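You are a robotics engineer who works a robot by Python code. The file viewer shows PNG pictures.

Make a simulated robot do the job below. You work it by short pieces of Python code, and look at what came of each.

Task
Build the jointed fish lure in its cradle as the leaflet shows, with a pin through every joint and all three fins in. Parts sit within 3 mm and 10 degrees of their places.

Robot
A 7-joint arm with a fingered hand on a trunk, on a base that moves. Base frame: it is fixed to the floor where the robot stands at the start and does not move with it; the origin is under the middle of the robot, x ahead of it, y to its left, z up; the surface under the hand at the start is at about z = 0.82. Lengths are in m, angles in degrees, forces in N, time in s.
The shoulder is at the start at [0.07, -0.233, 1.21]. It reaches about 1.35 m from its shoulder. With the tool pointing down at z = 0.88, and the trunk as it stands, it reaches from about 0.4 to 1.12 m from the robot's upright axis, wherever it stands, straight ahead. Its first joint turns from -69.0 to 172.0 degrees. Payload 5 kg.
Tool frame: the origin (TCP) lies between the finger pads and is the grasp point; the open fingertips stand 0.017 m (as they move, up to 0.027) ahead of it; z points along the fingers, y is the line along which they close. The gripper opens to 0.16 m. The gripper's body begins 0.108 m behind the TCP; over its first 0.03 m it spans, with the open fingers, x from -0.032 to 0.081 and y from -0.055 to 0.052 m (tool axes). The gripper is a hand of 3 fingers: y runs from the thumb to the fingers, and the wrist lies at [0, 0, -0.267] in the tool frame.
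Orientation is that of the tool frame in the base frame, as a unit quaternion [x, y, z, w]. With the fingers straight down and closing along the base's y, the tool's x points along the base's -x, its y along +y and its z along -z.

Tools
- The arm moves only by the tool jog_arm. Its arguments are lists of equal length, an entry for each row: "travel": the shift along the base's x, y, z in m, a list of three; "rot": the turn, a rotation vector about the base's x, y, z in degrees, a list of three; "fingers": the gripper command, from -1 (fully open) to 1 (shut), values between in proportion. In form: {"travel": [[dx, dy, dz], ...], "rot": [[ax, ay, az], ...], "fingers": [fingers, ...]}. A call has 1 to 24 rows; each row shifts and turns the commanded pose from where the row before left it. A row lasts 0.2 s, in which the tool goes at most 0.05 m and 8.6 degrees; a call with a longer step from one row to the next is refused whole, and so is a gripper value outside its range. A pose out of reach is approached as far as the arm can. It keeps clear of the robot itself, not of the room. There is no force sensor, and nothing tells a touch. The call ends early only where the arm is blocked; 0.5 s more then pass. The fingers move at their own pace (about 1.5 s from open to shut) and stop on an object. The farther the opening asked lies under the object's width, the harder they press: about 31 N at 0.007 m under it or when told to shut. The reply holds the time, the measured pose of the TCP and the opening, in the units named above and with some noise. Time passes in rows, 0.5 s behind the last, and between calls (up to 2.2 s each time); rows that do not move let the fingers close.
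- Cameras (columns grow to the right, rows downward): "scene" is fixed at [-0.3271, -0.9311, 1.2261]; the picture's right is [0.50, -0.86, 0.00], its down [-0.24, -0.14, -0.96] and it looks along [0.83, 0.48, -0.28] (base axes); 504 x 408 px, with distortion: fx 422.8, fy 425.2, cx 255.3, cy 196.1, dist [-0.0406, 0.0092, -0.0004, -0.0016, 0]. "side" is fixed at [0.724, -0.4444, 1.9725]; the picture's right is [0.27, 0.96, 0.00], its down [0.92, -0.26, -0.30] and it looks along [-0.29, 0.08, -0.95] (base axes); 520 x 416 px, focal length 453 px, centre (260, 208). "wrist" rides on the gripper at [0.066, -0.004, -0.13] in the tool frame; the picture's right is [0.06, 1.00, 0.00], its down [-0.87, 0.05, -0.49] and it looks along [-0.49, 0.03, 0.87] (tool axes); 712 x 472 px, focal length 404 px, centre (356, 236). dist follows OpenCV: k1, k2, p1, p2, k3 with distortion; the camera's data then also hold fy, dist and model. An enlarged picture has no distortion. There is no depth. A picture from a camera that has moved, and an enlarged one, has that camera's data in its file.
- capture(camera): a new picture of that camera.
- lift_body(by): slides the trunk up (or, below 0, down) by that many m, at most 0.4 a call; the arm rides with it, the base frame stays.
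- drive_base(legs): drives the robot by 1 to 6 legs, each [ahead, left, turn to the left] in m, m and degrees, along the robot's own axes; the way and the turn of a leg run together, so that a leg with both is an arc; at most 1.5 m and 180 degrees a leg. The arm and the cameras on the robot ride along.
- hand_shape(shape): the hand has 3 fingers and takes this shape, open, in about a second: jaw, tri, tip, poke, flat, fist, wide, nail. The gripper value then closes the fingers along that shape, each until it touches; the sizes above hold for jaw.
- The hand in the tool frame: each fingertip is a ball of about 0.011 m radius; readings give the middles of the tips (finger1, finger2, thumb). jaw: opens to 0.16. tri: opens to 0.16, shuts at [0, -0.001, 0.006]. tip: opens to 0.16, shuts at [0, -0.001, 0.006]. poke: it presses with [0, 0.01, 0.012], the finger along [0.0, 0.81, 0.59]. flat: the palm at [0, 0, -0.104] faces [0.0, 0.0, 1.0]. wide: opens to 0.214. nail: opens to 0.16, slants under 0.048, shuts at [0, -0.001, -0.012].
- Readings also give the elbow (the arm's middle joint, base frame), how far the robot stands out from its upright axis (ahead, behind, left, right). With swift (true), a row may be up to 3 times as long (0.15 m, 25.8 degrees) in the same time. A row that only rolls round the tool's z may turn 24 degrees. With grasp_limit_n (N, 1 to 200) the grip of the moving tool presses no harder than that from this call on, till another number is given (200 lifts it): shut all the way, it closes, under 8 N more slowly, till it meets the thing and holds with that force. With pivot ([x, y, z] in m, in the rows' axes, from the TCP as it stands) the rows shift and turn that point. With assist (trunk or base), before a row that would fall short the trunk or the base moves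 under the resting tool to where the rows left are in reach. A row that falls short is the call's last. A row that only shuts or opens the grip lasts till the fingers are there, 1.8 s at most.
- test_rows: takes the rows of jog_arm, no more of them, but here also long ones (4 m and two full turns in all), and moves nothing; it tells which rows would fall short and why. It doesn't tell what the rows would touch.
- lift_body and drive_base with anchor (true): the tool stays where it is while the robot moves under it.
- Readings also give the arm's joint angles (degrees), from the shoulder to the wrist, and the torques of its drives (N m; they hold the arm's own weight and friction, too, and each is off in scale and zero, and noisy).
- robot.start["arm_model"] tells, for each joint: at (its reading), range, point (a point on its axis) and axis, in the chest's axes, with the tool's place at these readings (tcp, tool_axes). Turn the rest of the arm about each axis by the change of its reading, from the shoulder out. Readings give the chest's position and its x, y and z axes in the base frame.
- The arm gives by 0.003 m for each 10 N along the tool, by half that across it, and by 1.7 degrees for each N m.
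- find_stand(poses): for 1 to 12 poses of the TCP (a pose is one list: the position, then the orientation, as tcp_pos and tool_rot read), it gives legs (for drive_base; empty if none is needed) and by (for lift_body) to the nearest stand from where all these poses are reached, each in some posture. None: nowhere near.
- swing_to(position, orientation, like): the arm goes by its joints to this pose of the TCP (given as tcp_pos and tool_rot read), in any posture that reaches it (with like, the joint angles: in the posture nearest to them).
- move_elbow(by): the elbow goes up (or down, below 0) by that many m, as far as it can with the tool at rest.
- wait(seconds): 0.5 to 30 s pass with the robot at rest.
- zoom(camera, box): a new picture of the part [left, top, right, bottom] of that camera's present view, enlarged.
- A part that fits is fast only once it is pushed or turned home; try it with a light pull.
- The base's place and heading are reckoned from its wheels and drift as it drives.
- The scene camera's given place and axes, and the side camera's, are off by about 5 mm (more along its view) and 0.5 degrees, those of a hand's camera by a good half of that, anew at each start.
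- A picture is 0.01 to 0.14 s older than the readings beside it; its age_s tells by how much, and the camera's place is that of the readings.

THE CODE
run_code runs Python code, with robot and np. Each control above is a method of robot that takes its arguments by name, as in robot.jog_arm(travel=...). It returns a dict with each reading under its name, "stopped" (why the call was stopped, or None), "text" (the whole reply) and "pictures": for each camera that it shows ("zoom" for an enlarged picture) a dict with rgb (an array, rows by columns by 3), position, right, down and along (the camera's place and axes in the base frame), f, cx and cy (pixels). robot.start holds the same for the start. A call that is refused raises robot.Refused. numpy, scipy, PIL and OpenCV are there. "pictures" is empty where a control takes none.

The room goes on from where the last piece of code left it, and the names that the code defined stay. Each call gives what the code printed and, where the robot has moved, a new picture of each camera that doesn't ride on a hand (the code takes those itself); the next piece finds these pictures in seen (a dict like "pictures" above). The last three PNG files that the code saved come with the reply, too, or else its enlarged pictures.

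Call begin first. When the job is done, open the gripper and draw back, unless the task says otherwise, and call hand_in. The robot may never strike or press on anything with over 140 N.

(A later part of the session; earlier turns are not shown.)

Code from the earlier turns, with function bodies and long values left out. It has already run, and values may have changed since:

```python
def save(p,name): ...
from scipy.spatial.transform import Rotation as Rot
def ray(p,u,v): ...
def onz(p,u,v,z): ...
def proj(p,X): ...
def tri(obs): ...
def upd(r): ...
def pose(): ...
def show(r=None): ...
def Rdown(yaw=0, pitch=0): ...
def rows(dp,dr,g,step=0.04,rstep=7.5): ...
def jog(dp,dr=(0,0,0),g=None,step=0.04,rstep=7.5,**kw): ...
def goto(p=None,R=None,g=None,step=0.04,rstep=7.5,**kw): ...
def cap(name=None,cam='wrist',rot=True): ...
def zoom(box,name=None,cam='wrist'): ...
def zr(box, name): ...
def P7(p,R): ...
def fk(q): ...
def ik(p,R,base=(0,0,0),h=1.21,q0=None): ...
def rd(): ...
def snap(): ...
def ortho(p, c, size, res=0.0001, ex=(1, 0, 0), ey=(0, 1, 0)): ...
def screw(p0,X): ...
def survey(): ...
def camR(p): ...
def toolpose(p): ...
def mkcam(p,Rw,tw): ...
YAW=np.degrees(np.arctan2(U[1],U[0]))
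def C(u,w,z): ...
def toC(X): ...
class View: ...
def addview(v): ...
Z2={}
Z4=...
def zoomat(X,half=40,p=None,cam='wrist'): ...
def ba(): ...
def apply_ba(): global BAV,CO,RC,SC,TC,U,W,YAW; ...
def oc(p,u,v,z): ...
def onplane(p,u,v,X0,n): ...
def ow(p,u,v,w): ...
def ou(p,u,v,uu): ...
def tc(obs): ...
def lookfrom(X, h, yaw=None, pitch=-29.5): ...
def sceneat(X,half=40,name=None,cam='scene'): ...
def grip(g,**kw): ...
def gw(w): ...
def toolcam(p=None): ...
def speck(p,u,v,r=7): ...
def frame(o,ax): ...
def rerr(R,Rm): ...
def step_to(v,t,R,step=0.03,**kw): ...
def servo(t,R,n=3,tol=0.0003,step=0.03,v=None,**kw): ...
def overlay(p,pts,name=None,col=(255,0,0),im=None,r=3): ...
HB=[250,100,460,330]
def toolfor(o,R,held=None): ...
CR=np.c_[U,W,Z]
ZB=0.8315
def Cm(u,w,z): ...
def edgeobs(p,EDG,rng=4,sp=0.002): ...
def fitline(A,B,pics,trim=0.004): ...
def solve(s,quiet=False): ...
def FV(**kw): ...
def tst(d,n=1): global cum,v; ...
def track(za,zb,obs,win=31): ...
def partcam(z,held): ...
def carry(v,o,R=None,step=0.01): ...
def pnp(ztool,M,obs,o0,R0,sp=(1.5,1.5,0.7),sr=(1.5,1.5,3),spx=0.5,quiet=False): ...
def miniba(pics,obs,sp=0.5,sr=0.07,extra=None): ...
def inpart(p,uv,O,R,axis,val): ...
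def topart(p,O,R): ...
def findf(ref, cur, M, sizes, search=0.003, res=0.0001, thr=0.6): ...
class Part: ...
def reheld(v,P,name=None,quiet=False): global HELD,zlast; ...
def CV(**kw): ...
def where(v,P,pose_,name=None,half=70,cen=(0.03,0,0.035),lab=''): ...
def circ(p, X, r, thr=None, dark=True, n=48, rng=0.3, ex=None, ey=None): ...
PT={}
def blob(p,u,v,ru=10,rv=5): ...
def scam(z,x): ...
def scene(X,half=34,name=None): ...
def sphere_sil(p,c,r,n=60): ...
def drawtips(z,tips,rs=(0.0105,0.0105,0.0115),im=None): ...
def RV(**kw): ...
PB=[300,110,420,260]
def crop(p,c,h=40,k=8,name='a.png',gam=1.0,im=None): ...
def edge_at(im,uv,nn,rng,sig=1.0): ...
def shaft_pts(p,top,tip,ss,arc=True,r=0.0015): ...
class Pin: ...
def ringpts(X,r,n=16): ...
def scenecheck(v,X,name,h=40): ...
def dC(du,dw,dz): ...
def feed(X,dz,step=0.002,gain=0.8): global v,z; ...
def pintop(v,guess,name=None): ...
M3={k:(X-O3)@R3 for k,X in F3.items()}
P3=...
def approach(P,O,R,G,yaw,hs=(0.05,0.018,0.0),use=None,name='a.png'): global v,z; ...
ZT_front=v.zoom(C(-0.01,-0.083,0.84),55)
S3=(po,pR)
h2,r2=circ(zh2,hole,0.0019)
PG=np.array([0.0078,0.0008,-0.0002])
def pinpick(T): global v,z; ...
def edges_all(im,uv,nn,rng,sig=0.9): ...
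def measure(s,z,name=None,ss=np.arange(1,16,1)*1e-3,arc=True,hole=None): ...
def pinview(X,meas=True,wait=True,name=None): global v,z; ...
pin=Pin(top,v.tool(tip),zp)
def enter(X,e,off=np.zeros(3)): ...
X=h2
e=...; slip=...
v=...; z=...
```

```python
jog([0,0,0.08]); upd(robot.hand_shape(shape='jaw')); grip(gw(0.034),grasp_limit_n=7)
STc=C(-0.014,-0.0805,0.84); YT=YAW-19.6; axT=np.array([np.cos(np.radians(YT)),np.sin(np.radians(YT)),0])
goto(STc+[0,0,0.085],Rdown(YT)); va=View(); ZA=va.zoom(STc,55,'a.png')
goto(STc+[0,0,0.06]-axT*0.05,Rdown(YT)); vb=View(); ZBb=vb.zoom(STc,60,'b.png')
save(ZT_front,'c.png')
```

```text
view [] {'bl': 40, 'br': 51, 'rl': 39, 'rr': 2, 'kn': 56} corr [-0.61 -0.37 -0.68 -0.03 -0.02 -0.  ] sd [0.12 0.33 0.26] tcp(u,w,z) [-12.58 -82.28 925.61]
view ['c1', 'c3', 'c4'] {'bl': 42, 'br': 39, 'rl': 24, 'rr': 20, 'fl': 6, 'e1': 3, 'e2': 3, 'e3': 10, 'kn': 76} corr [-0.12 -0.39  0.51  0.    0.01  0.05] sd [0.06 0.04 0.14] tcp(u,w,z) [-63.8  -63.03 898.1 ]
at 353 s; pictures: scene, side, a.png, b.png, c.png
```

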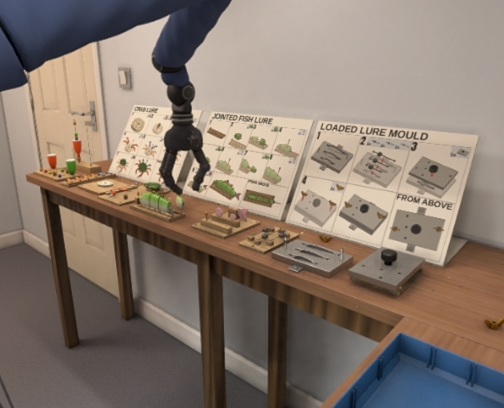

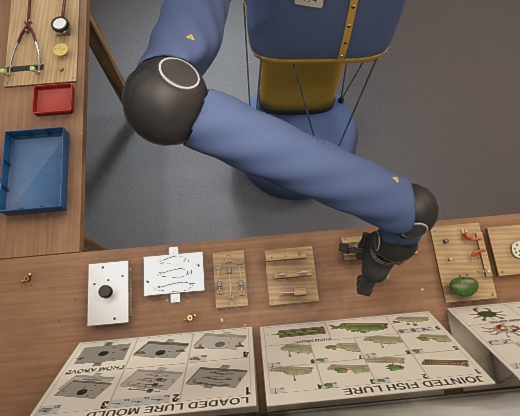

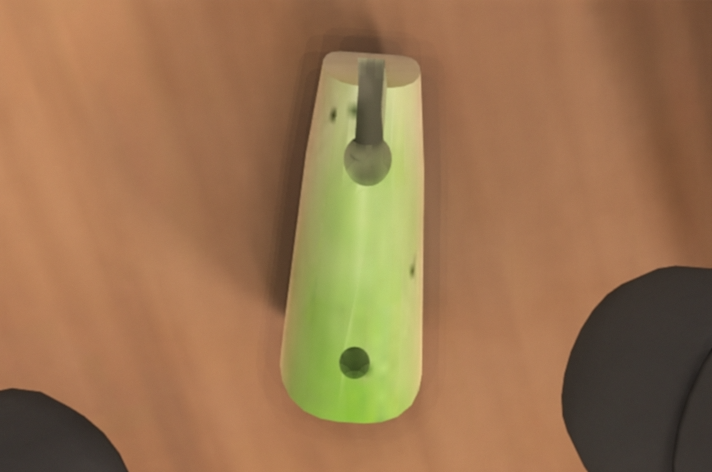

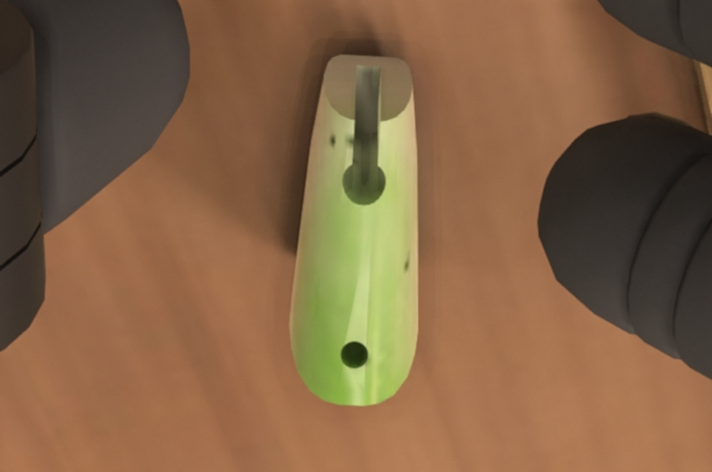

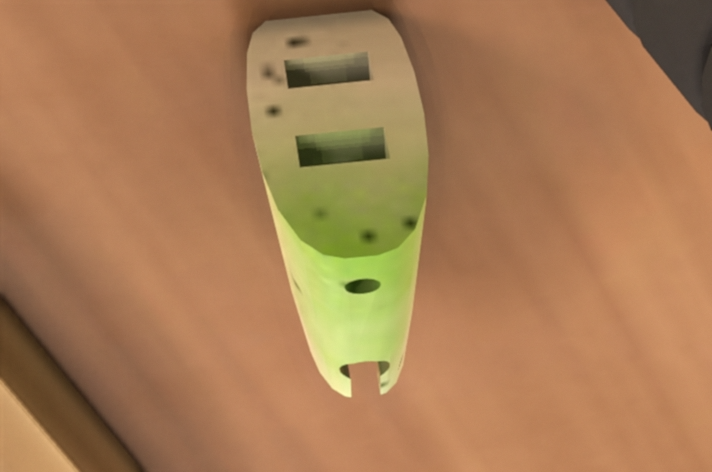

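```python
pics=[ZA,ZBb,Z2['tail'],Z4['tail'],ZT_front]
o={'hole':[(354.5,362.5),(354,354.5),(438,320),(339,298),(362.5,286)],'key':[(367.5,161),(364,183),(260,223),(444,97),None],
't_l':[(357,85),(354,118),(189,199),(463,22),None],'t_r':[(385,87),(380,120),(206,182),(493,36),None],
'b_l':[(358,60),(356,66),(183,88),None,None],
'Sa':[speck(ZA,333,115),speck(ZBb,333,141),None,None,None],
'Sb':[speck(ZA,412,270),speck(ZBb,407,265),speck(pics[2],391,213,r=12),speck(pics[3],457,247,r=12),None]}
FT,cs=miniba(pics,o,sp=0.2,sr=0.04)
ax=FT['hole']-(FT['t_l']+FT['t_r'])/2; o_=(FT['t_l']+FT['t_r'])/2;o_[2]=0.82
OT,RT=frame(o_,ax); MT={k:(X-OT)@RT for k,X in FT.items()}; print({k:(x*1000).round(1) for k,x in MT.items()})
yawT=np.degrees(np.arctan2(RT[1,0],RT[0,0]))%360; print(toC(OT),yawT-YAW)
print('rear face',[inpart(cs[1],uv,OT,RT,0,0) for uv in [(368,56),(324,85),(414,88),(368,66)]])
print('front bottom',inpart(cs[4],(320,14),OT,RT,2,0),inpart(cs[2],(490,80),OT,RT,2,0),inpart(cs[3],(464,419),OT,RT,2,0.01))
LT=0.038
print('front face',[inpart(cs[4],uv,OT,RT,0,LT) for uv in [(247,70),(428,160),(350,257),(285,61),(367,52),(287,87),(370,79),(296,136),(384,127),(300,167),(386,158)]])
print('key r',circ(cs[0],FT['key'],0.0029,ex=RT[:,0],ey=RT[:,1])[1]*2e3, 'belly knee',inpart(cs[2],(298,35),OT,RT,2,0))
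```

```text
[[-0.01 -0.26  0.02 -0.03  0.   -0.01]
 [ 0.04  0.1   0.    0.01 -0.    0.01]
 [-0.01  0.06 -0.02  0.01  0.    0.01]
 [-0.04  0.04 -0.02  0.01  0.01 -0.  ]
 [ 0.02 -0.02  0.02 -0.   -0.    0.  ]]
{'hole': np.float64(0.4), 'key': np.float64(0.9), 't_l': np.float64(1.1), 't_r': np.float64(1.8), 'b_l': np.float64(0.8), 'Sa': np.float64(0.1), 'Sb': np.float64(0.4)}
{'hole': array([31.1, -0. , 31.8]), 'key': array([ 8.1,  0.1, 24.9]), 't_l': array([-0.1, -1.7, 22.6]), 't_r': array([ 0.1,  1.7, 22.3]), 'b_l': array([ 0.1, -1.6,  7. ]), 'Sa': array([ 3.8, -4.3, 21.7]), 'Sb': array([21.7,  6.6, 23.6])}
[-0.0325 -0.074   0.82  ] -19.450649022145406
rear face [array([-0. ,  0. ,  3.9]), array([ 0. , -5.9, 13.3]), array([-0. ,  6.3, 12.9]), array([0., 0., 7.])]
front bottom [38.5 -0.2  0. ] [38.4  7.2  0. ] [37.9 10.1 10. ]
front face [array([38.,  9.,  7.]), array([38. , -8.7, 22.5]), array([38. ,  1.1, 33.7]), array([38. ,  4.6,  6.3]), array([38. , -4.7,  6.2]), array([38. ,  4.8, 10.2]), array([38. , -4.4, 10.3]), array([38. ,  4.7, 17.4]), array([38. , -4.9, 17.4]), array([38. ,  4.7, 21.7]), array([38. , -4.4, 21.6])]
key r 5.801043844661261 belly knee [12.4  5.4  0. ]
at 353 s; pictures: none, as the robot has not moved
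```

```python
PTl=Part(MT,topart(cs[1],OT,RT),{'hole':0.006,'key':0.008,'t_l':0.003,'t_r':0.003,'Sa':0.003,'Sb':0.003})
MT['fb']=(onplane(cs[1],368.5,66.5,OT,RT[:,0])-OT)@RT; PTl.sizes['fb']=0.006
GT=np.array([0.0195,0.0,0.0247])
OTb,RTb=approach(PTl,OT,RT,GT,yawT,use=['c1','c3','c4','k1']); save(v.p,'b.png'); scene(STc,36,'c.png');
```

```text
7 tcp in part [19.92 -0.28 75.99] part [-32.4 -74.  819.9]
7 tcp in part [18.97  0.32 42.36] part [-32.8 -74.1 820. ]
7 tcp in part [19.69  0.07 23.9 ] part [-33.1 -74.1 820. ]
at 358 s; pictures: scene, side, a.png, b.png, c.png
```

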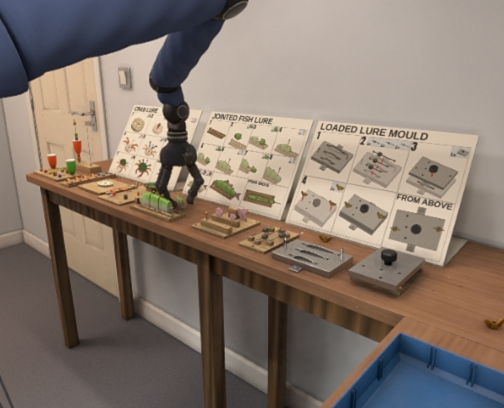

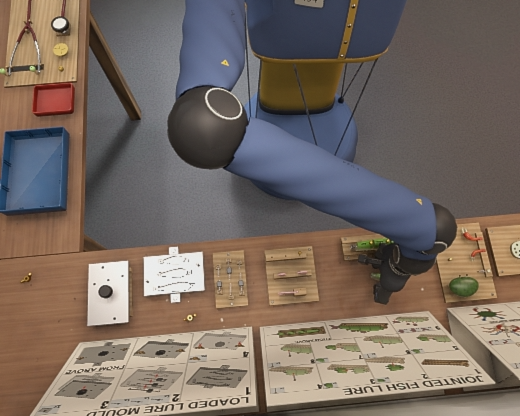

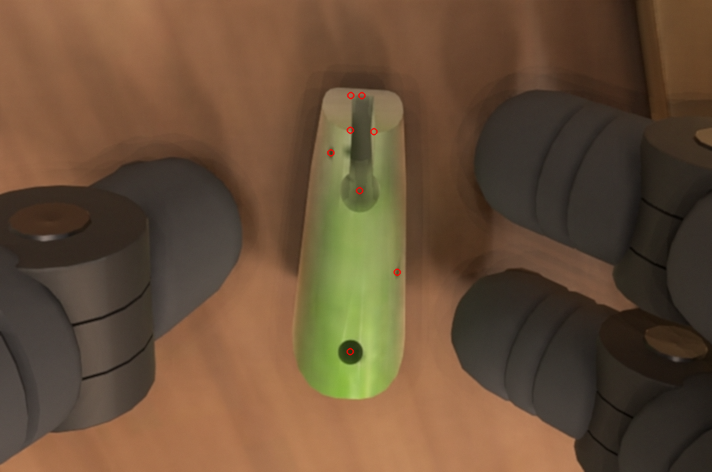

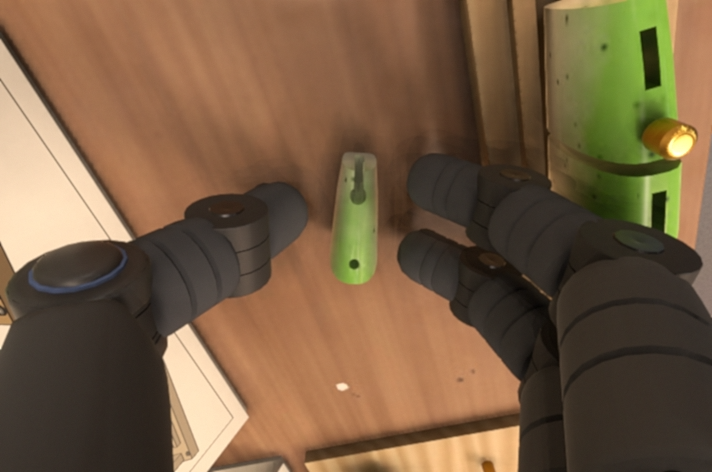

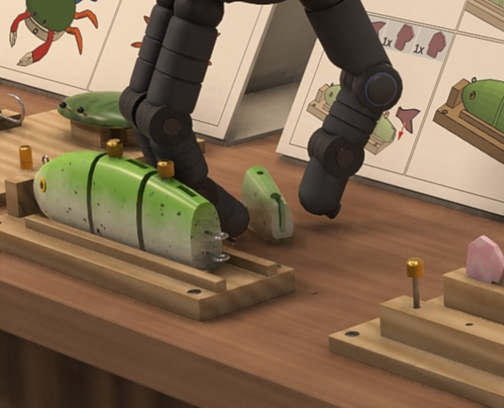

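```python
jog([0,0,0.0008]); grip(gw(0.023)); grip(1.0,grasp_limit_n=6); v=View(quiet=True,use=['k1']); z=v.box(HB)
Oc,Rc=PTl.locate(z,OTb,RTb,search=0.004,sp=(1.5,3,0.3),sr=(3,.7,4),name='a.png'); HELD=(v.tool(Oc),v.R.T@Rc); print(HELD); show()
jog([0,0,0.03],step=0.008); v=View(loc=False,wait=False); z=v.box(HB)
HELD=PTl.locate(toolcam(z),*HELD,search=0.003,sp=(.7,1,0.3),sr=(2,1,2),name='b.png'); print(HELD); show(); H0=HELD
```

```text
pnp [ 0.97  1.02 -0.01 -5.07 -0.26 -2.7 ] sd [0.16 0.14 0.3  0.43 0.39 1.31] res {'t_l': [-0.0, -0.1], 'Sa': [-0.1, 0.2], 'fb': [0.1, -0.1]}
(array([0.0197, 0.0001, 0.0248]), array([[-0.999 , -0.0436,  0.0012],
       [-0.0433,  0.9948,  0.092 ],
       [-0.0052,  0.0919, -0.9958]]))
t 361.2 tcp [0.6351, -0.101, 0.8447] x [-0.4985 -0.8669 -0.0037] z [-0.0003  0.0045 -1.    ] w 0.0117 tips [[0.0143, 0.017, 0.0053], [-0.0143, 0.0184, 0.0058], [0.0, -0.0156, 0.0047]] q [109.4, 4.4, -118.4, 92.8, -62.2, 17.8, 13.3]
pnp [-0.16  0.09  0.13 -0.03  0.6  -2.26] sd [0.25 0.14 0.26 0.43 0.54 0.29] res {'hole': [0.1, -0.3], 't_l': [0.2, 0.0], 'Sa': [-0.5, -0.1], 'fb': [0.0, 1.6]}
(array([0.0199, 0.0002, 0.0247]), array([[-0.9965, -0.0829, -0.0094],
       [-0.0834,  0.9923,  0.0918],
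       [ 0.0017,  0.0923, -0.9957]]))
t 362.4 tcp [0.6348, -0.1, 0.8768] x [-0.4985 -0.8669 -0.0045] z [ 0.0025  0.0037 -1.    ] w 0.0117 tips [[0.0143, 0.017, 0.0053], [-0.0143, 0.0184, 0.0058], [0.0, -0.0156, 0.0047]] q [111.8, 4.6, -117.7, 93.2, -62.8, 20.0, 13.5]
at 362 s; pictures: scene, side, a.png, b.png
```

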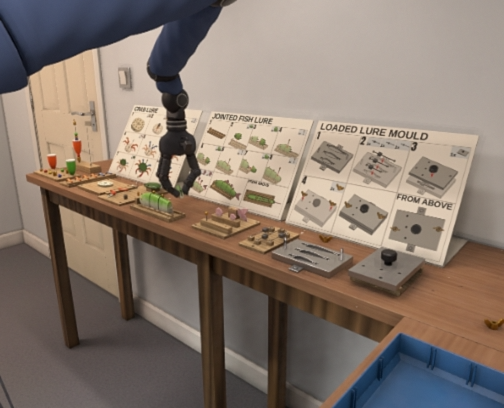

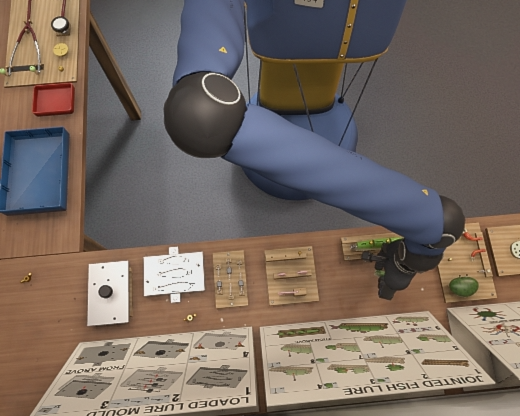

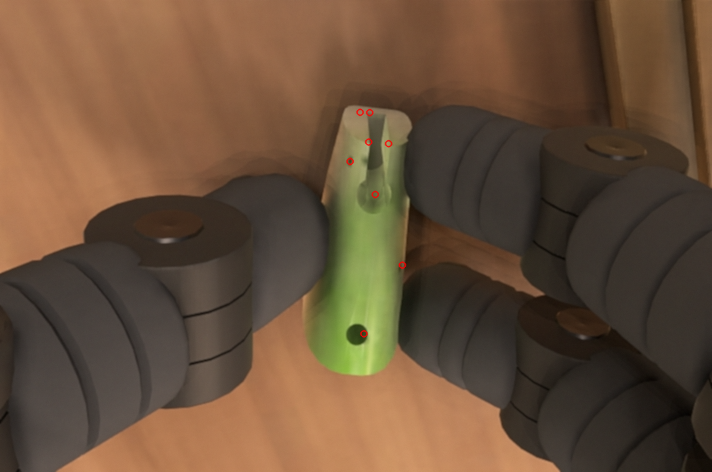

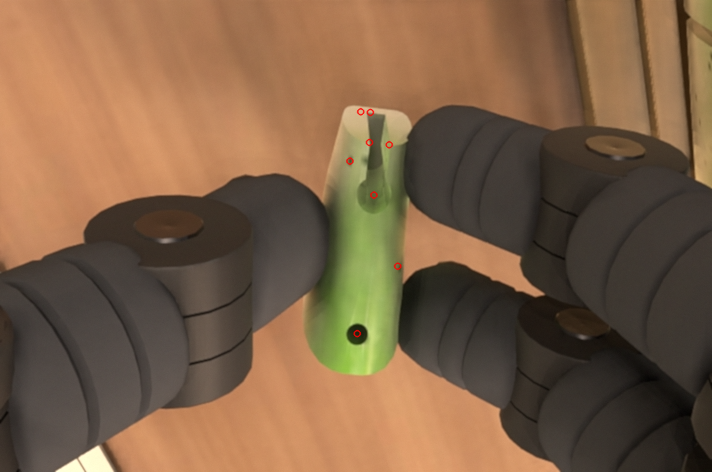

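```python
zt=v.box([320,135,400,230]); save(zt,'a.png')
p=toolcam(zt); overlay(p,[HELD[0]+HELD[1]@MT[k] for k in MT],'b.png')
zs=scene(v.t,34,'c.png')
```

```text
at 362 s; pictures: a.png, b.png, c.png
```

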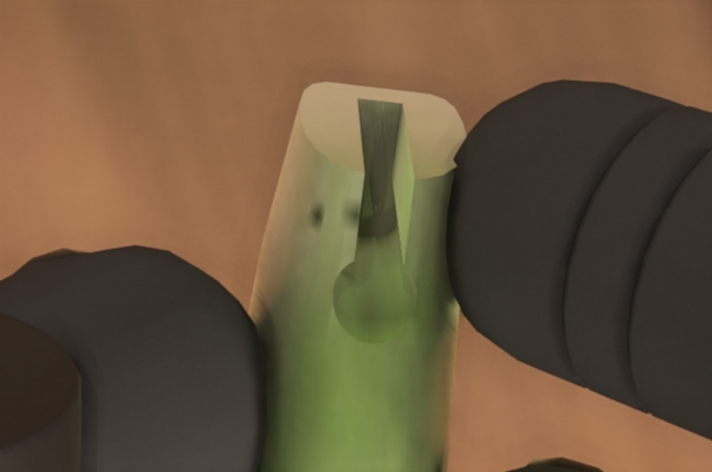

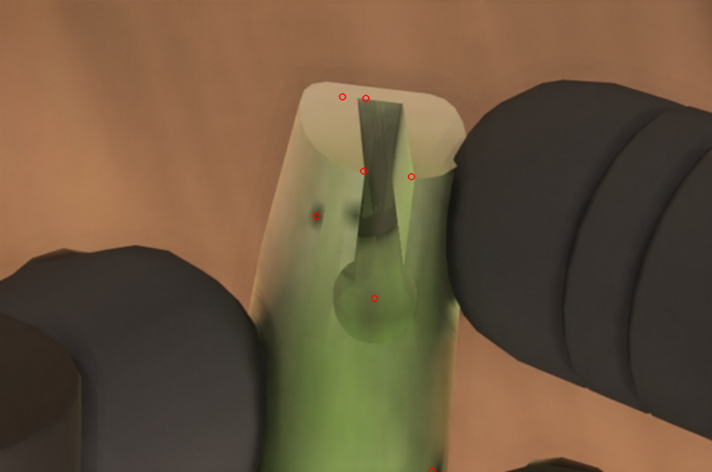

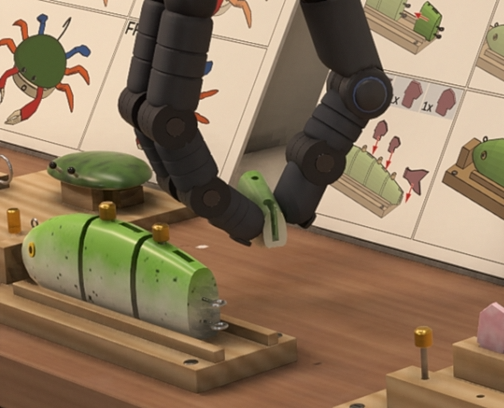

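```python
def conv(za,zb,uv): return ((uv[0]-za['cx'])*zb['f']/za['f']+zb['cx'],(uv[1]-za['cy'])*zb['f']/za['f']+zb['cy'])
ob={k:conv(zt,z,uv) for k,uv in {'b_l':(358,99),'fb':(380,101),'t_l':(364,172),'t_r':(414,179),'key':(374,298),'Sa':speck(zt,317,215,r=14)}.items()}
ob['hole']=speck(z,357,334,r=16)
h0=(np.array([0.0197,0,0.0248]),Rot.from_rotvec([0,180,0],degrees=True).as_matrix())
HELD=pnp(toolcam(z),MT,ob,*h0,sp=(1.5,3,0.3),sr=(4,1,6),spx=0.4); print(HELD); H0=HELD
PTh=Part(MT,topart(toolcam(z),*HELD),{'hole':0.006,'key':0.008,'t_l':0.003,'t_r':0.003,'Sa':0.003,'fb':0.004})
P3c=Part(M3,P3.ref,{'s_rl':0.004,'s_rr':0.004,'s_fl':0.004,'s_fr':0.004,'S2':0.003,'f0':0.003,'f1':0.003})
jog([0,0,0.045],step=0.03)
t,R=toolfor(C(-0.120,0,ZB),CR)
goto(t+[0,0,0.065],R); goto(t+[0,0,0.04],R)
v=CV(); reheld(v,PTh)
carry(v,C(-0.120,-0.0005,ZB+0.010)); v=CV(); reheld(v,PTh,'a.png'); save(v.p,'b.png')
ZB_=ZB; ZB=0.8319; S3=where(v,P3c,S3,'c.png',cen=(0.012,0,0.035),lab='seg3',half=60); ZB=ZB_
```

```text
pnp [ 0.02  1.81  0.04 -1.29  0.13 -3.51] sd [0.11 0.09 0.21 0.28 0.25 0.21] res {'b_l': [-0.3, 0.1], 'fb': [0.2, -0.1], 't_l': [-0.1, -0.2], 't_r': [-0.7, -0.6], 'key': [0.5, 0.4], 'Sa': [0.3, 0.3], 'hole': [-0.2, -0.1]}
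(array([0.0197, 0.0018, 0.0248]), array([[-0.9981, -0.0613, -0.0029],
       [-0.0613,  0.9979,  0.0223],
       [ 0.0015,  0.0225, -0.9997]]))
5 part uwz [-121.01   -1.74  871.51] rot [0.27 0.6  0.05] slip [ 0.01 -0.03  0.01] [-0.1  0.2  0.1] t 365.9
5 part uwz [-120.28   -0.58  842.36] rot [-0.4  -0.23  0.01] slip [ 0.03 -0.07 -0.01] [-0.1  0.2  0.1] t 367.5
seg3 7 uwz [-62.77  -0.86 831.89] rot [0.   0.01 0.75]
at 367 s; pictures: scene, side, a.png, b.png, c.png
```

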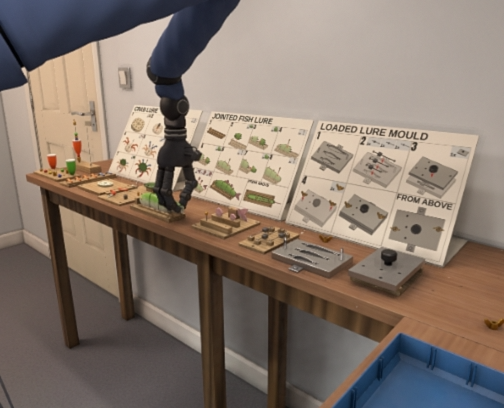

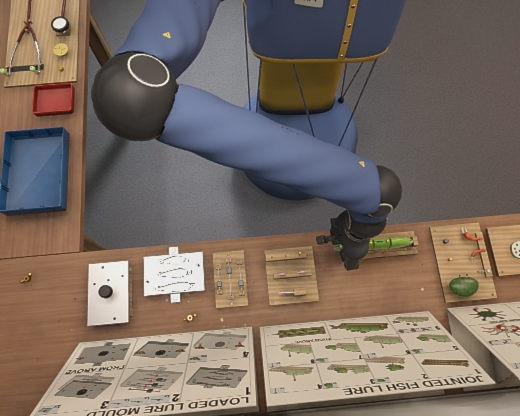

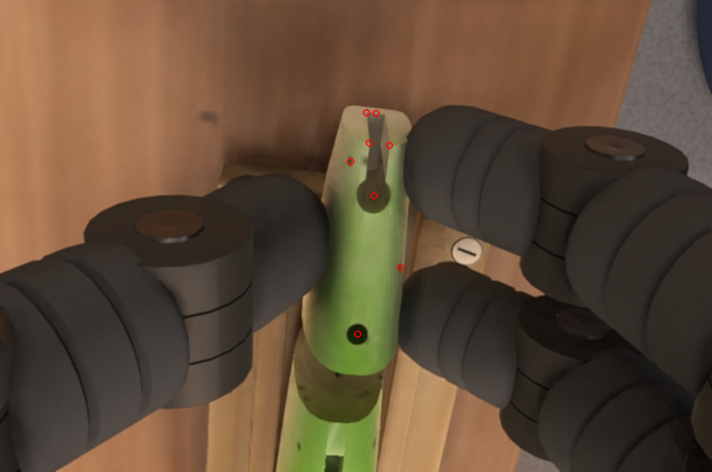

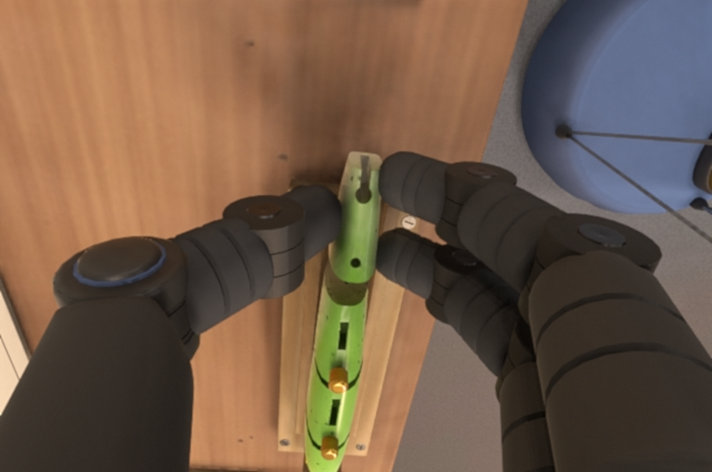

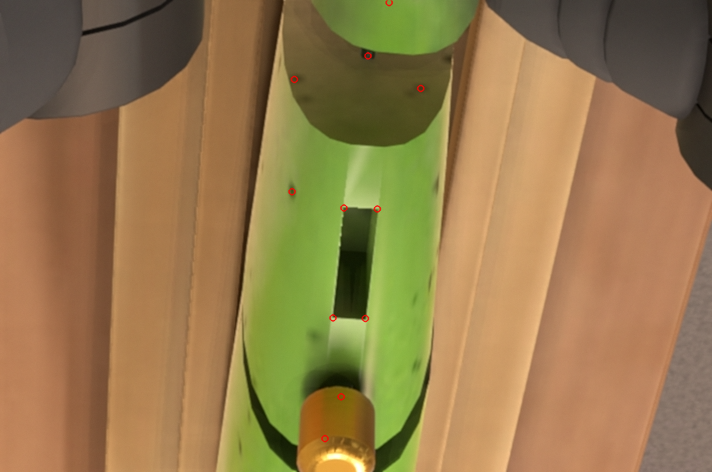

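```python
def where3(v,name=None):
    z=v.zoom(S3[0]+S3[1]@np.array([0.012,0,0.035]),60); o0=S3[0].copy();o0[2]=0.8319
    o,R=P3c.locate(z,o0,CR,sp=(2,2,0.1),sr=(0.2,0.2,2),quiet=True,name=name)
    print('   seg3',P3c.n,'uwz',(toC(o)*1000).round(2),'rot',Rot.from_matrix(CR.T@R).as_rotvec(degrees=True).round(2)); return o,R
for uu,zz in ((-0.119,0.003),(-0.118,0.0006),(-0.115,0.0005),(-0.112,0.0005)):
    carry(v,C(uu,-0.0009,ZB+zz),step=0.0025); v=CV(); po,pR=reheld(v,PTh,'a.png'); s3=where3(v,'b.png')
    if abs(toC(s3[0])[0]-toC(S3[0])[0])>0.0005: break
scene(C(-0.08,0,0.85),34,'c.png');
```

```text
5 part uwz [-118.31   -0.97  834.88] rot [0.08 0.2  0.05] slip [ 0.04 -0.05 -0.02] [-0.1  0.3  0.1] t 369.0
   seg3 7 uwz [-62.45  -0.8  831.93] rot [0.02 0.04 0.68]
5 part uwz [-117.64   -1.09  832.09] rot [0.35 0.5  0.49] slip [ 0.09 -0.23 -0.21] [0.1 0.7 0.6] t 370.1
   seg3 7 uwz [-62.09  -0.87 831.9 ] rot [ 0.03 -0.    0.64]
at 370 s; pictures: scene, side, a.png, b.png, c.png
```

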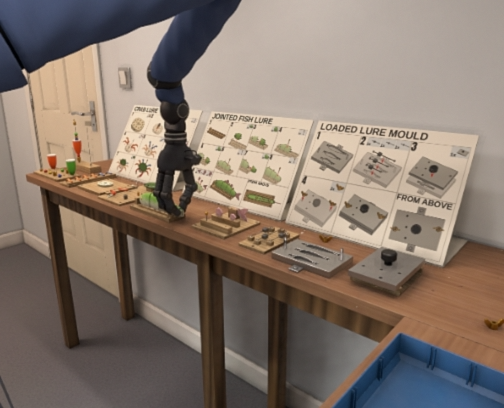

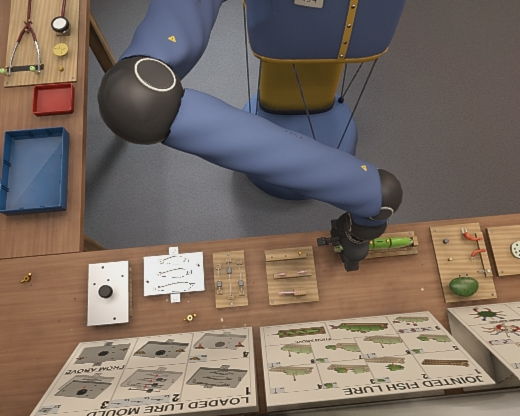

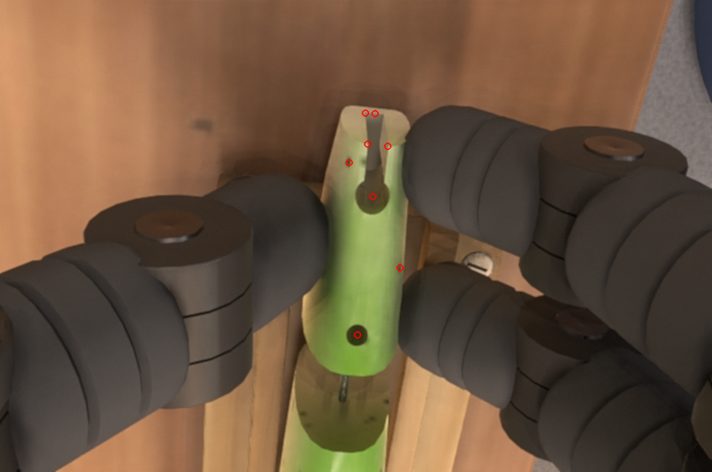

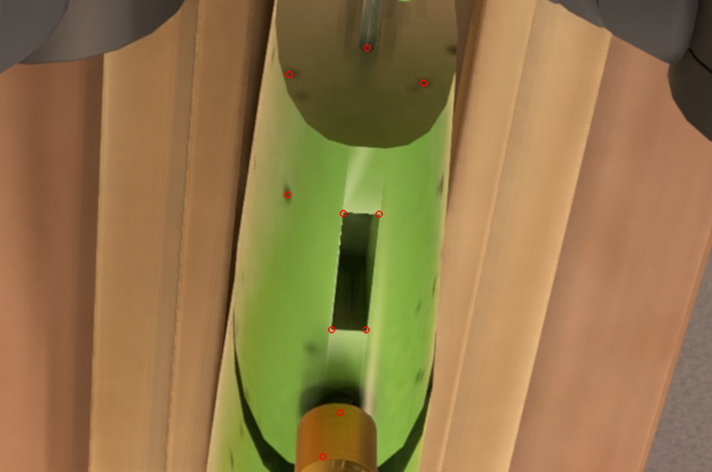

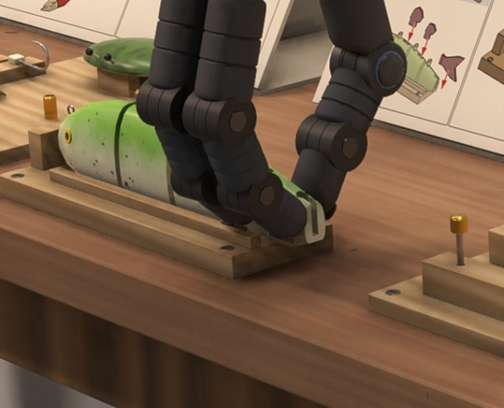

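```python
print(v.sd,[k for k,_ in v.obs]); S3=s3
for uu in (-0.115,-0.112):
    carry(v,C(uu,-0.0009,ZB+0.0005),step=0.0015); v=CV(); po,pR=reheld(v,PTh,'a.png'); s3=where3(v,'b.png'); print(v.sd[:3],[k for k,_ in v.obs])
    if abs(toC(s3[0])[0]-toC(S3[0])[0])>0.0007: break
scene(C(-0.08,0,0.85),34,'c.png');
```

```text
[0.1299 0.5415 0.204  0.0667 0.0709 0.0368] []
5 part uwz [-114.91   -0.4   831.82] rot [ 0.47 -0.06  0.2 ] slip [ 0.12 -0.2  -0.21] [0.4 0.9 0.7] t 371.2
   seg3 7 uwz [-62.46  -0.83 831.92] rot [0.02 0.03 0.74]
[0.0894 0.2507 0.1992] ['c2', 'c4']
5 part uwz [-112.54   -0.93  831.49] rot [0.26 0.29 0.42] slip [ 0.15 -0.15 -0.38] [0.8 1.3 0.9] t 372.3
   seg3 7 uwz [-62.83  -0.89 831.91] rot [0.01 0.03 0.73]
[0.0725 0.1172 0.1918] ['c2', 'c4']
at 372 s; pictures: scene, side, a.png, b.png, c.png
```

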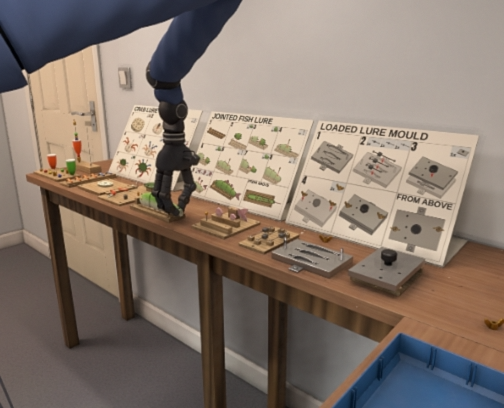

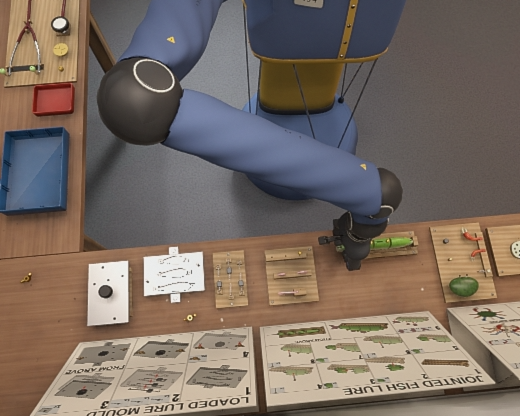

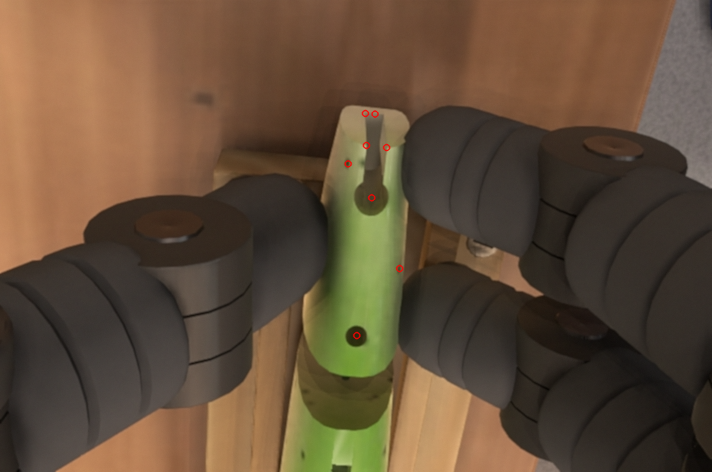

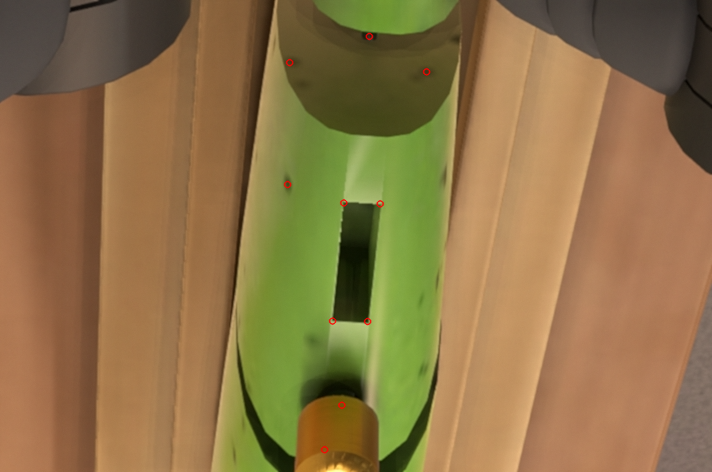

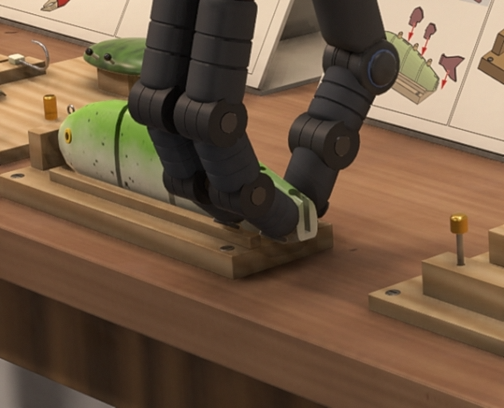

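```python
S3=s3
for uu in (-0.1085,-0.1049):
    carry(v,C(uu,-0.0008,ZB+0.0004),step=0.0015); v=CV(); po,pR=reheld(v,PTh,'a.png'); s3=where3(v,'b.png'); print(v.sd[:3],[k for k,_ in v.obs])
ring=s3[0]+s3[1]@M3['ru']; hole=po+pR@MT['hole']; print('ring',toC(ring)*1000,'hole',toC(hole)*1000)
```

```text
5 part uwz [-107.56   -1.22  831.72] rot [ 0.21  0.36 -0.03] slip [ 0.18 -0.23 -0.3 ] [0.7 1.3 1. ] t 373.8
   seg3 6 uwz [-62.32  -0.88 831.91] rot [0.   0.04 0.85]
[0.0718 0.0983 0.2076] ['c2', 'c4']
5 part uwz [-105.84   -0.37  831.52] rot [-0.1   0.1   0.09] slip [ 0.19 -0.3  -0.3 ] [0.7 1.5 1.1] t 375.2
   seg3 6 uwz [-62.67  -0.87 831.91] rot [-0.    0.06  0.81]
[0.0718 0.0961 0.1908] ['c2', 'c4']
ring [-73.7511  -1.0245 851.4189] hole [-74.7198  -0.2676 863.2581]
at 375 s; pictures: scene, side, a.png, b.png
```

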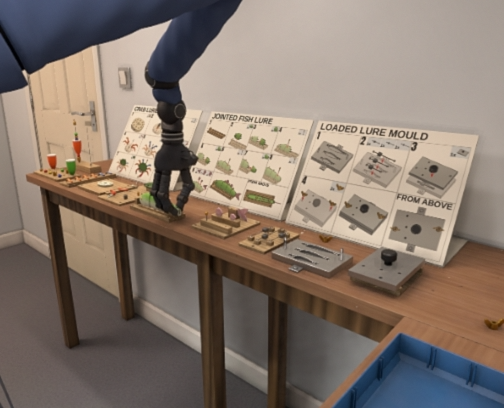

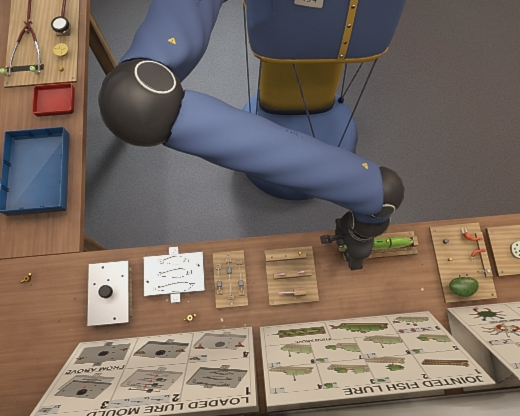

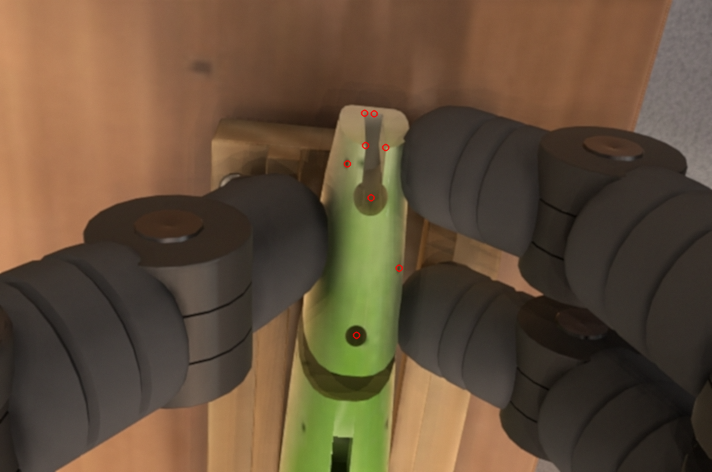

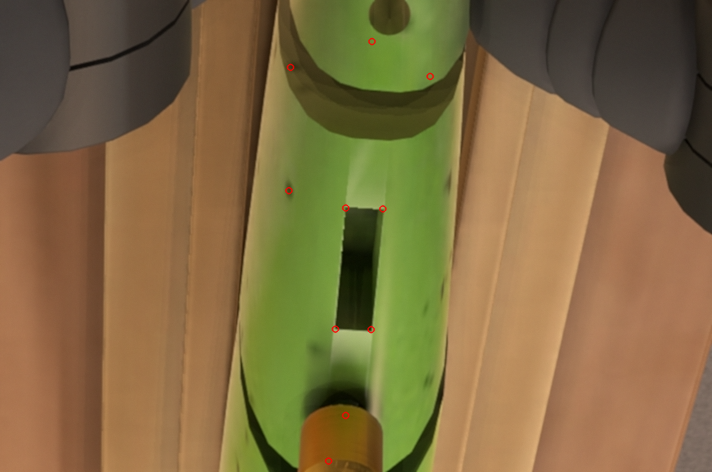

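```python
for i in range(3):
    d=ring-hole; d[2]=0
    if np.linalg.norm(d)<0.0005: break
    jog(d*0.75); v=CV(); po,pR=reheld(v,PTh); s3=where3(v); ring=s3[0]+s3[1]@M3['ru']; hole=po+pR@MT['hole']; print('ring',toC(ring)*1000,'hole',toC(hole)*1000)
S3=s3
grip(gw(0.028)); v=CV(); po,pR=reheld(v,PTh); STl=(po,pR)
jog([0,0,0.06],step=0.012)
hole=po+pR@MT['hole']
t,R=lookfrom(hole,0.20,pitch=-12)
goto(t,R); v=servo(t,R,n=2,tol=0.0008); vh3=v
zh3=v.zoom(hole,40,'a.png'); save(v.p,'b.png'); print(toC(v.p['position'])*1000)
crop(zh3,proj(zh3,hole),50,6,'c.png',0.5)
h3,r3=circ(zh3,hole,0.0019); print(toC(h3)*1000,r3*2000)
```

```text
5 part uwz [-105.25   -1.3   831.83] rot [0.24 0.08 0.03] slip [ 0.16 -0.18 -0.29] [0.9 1.4 1. ] t 376.0
   seg3 6 uwz [-62.28  -0.98 831.9 ] rot [-0.    0.04  0.89]
ring [-73.3667  -1.1551 851.403 ] hole [-74.1458  -1.4172 863.5798]
5 part uwz [-104.81   -1.01  831.94] rot [-0.18  0.19  0.08] slip [ 0.16 -0.34 -0.26] [0.6 1.4 1.1] t 376.9
   seg3 6 uwz [-62.24  -0.9  831.89] rot [-0.01  0.02  0.93]
ring [-73.3311  -1.0819 851.3922] hole [-73.6417  -0.8675 863.6255]
4 part uwz [-104.45   -0.7   831.8 ] rot [ 0.37 -0.05  0.03] slip [-0.03 -0.07 -0.31] [1.2 1.2 1. ] t 378.6
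err uwz [-0.21 -0.38 -0.3 ] rot [-0.07  0.26  0.18] ['c1', 'c2', 'c3', 'c4', 'k1']
err uwz [-0.83  0.37  0.4 ] rot [-0.05  0.24  0.14] ['c1', 'c2', 'c3', 'c4', 'k1']
[ -74.03     -1.1594 1064.062 ]
[-73.8871  -1.0289 863.6162] 3.463482803366559
at 385 s; pictures: scene, side, a.png, b.png, c.png
```

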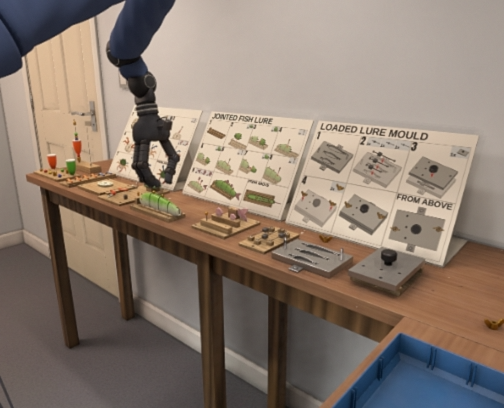

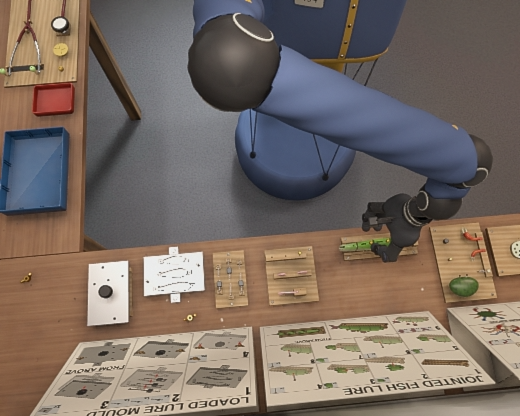

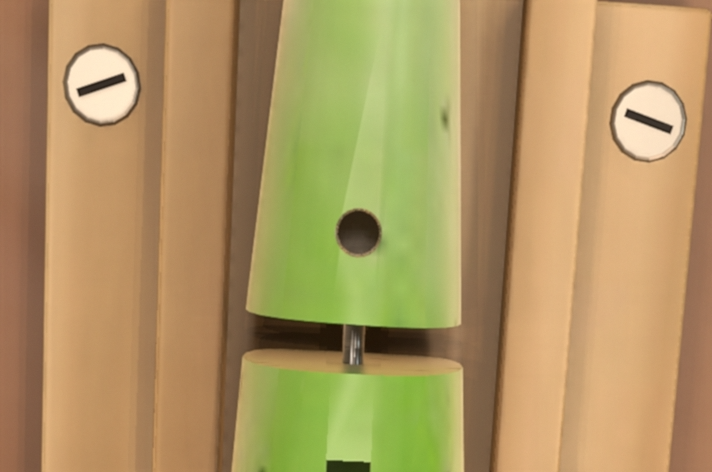

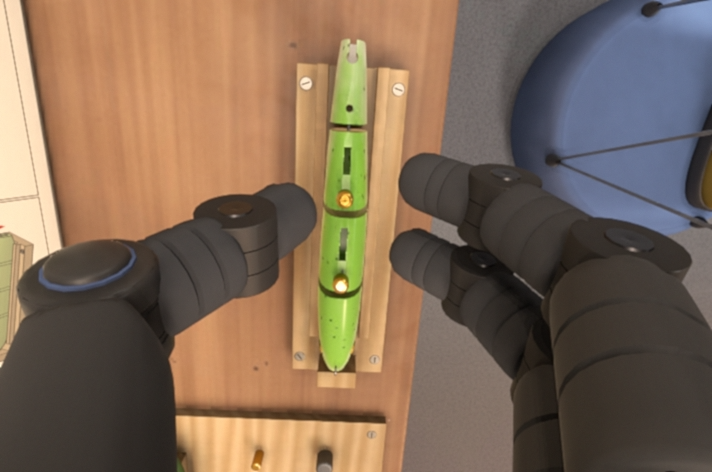

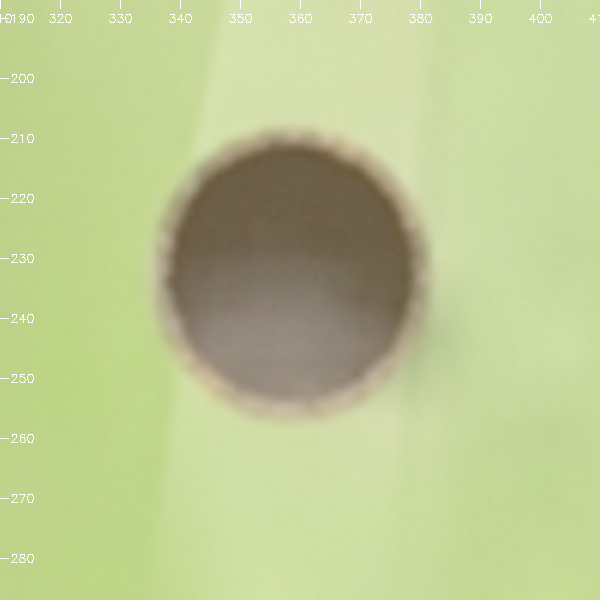

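```python
jog([0,0,0.06]); goto(C(-0.17,-0.008,0.99),Rdown(YAW)); upd(robot.hand_shape(shape='tip')); grip(gw(0.016),grasp_limit_n=5)
goto(C(-0.2,-0.008,0.915),Rdown(YAW)); v=RV(); ZS=v.zoom(PT['S'],40); overlay(ZS,[PT['S']],'b.png')
```

```text
at 392 s; pictures: scene, side, b.png
```

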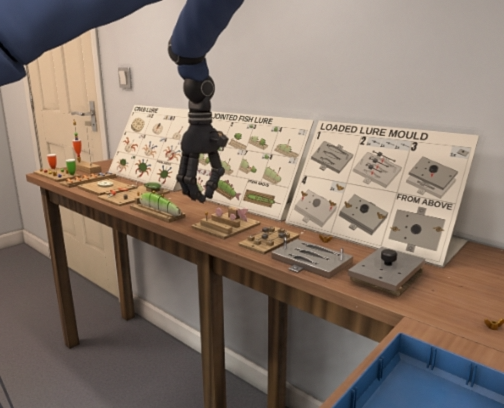

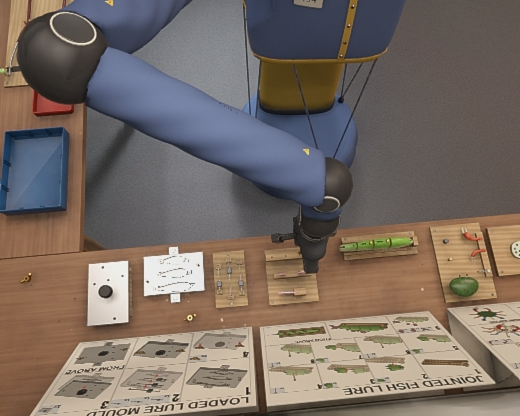

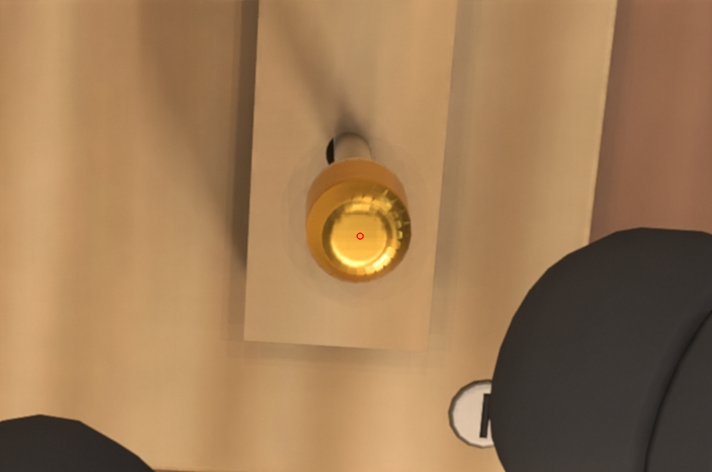

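```python
tp=pinpick(PT['S'])
if np.linalg.norm(tp-PG)<0.0012:
    grip(1.0,grasp_limit_n=5); v=RV(); zp0=v.box(PB); ztop=v.tool(PT['S'])[2]; show()
    jog([0,0,0.035],step=0.005); v=RV(); zp=v.box(PB,'b.png'); show()
    zs=scene(v.world(PG)-[0,0,0.025],34); crop(zs,proj(zs,v.world(PG)-[0,0,0.03]),40,8,'c.png',0.8)
```

```text
err uwz [ 0.61 -1.34 -1.32] rot [ 0.26 -0.06 -0.26] ['c1', 'c3', 'r1']
err uwz [-0.4   0.06  0.07] rot [-0.11  0.17  0.1 ] ['c1', 'c3']
top in tool [ 7.4013  0.7502 -0.1097]
t 397.4 tcp [0.5299, -0.2732, 0.8676] x [-0.176  -0.9844  0.0031] z [-0.0031 -0.0026 -1.    ] w 0.0 tips [[0.0149, 0.0103, 0.0075], [-0.0152, 0.0079, 0.0053], [0.0001, -0.0101, 0.005]] q [116.3, 22.7, -123.8, 112.4, -60.2, 13.8, -8.4]
t 399.9 tcp [0.5296, -0.2735, 0.9021] x [-0.176  -0.9844  0.0031] z [-0.0031 -0.0026 -1.    ] w 0.0 tips [[0.0149, 0.0103, 0.0075], [-0.0151, 0.0093, 0.0061], [0.0001, -0.0112, 0.0044]] q [118.6, 23.4, -122.3, 112.8, -61.9, 16.4, -8.4]
at 400 s; pictures: scene, side, a.png, b.png, c.png
```

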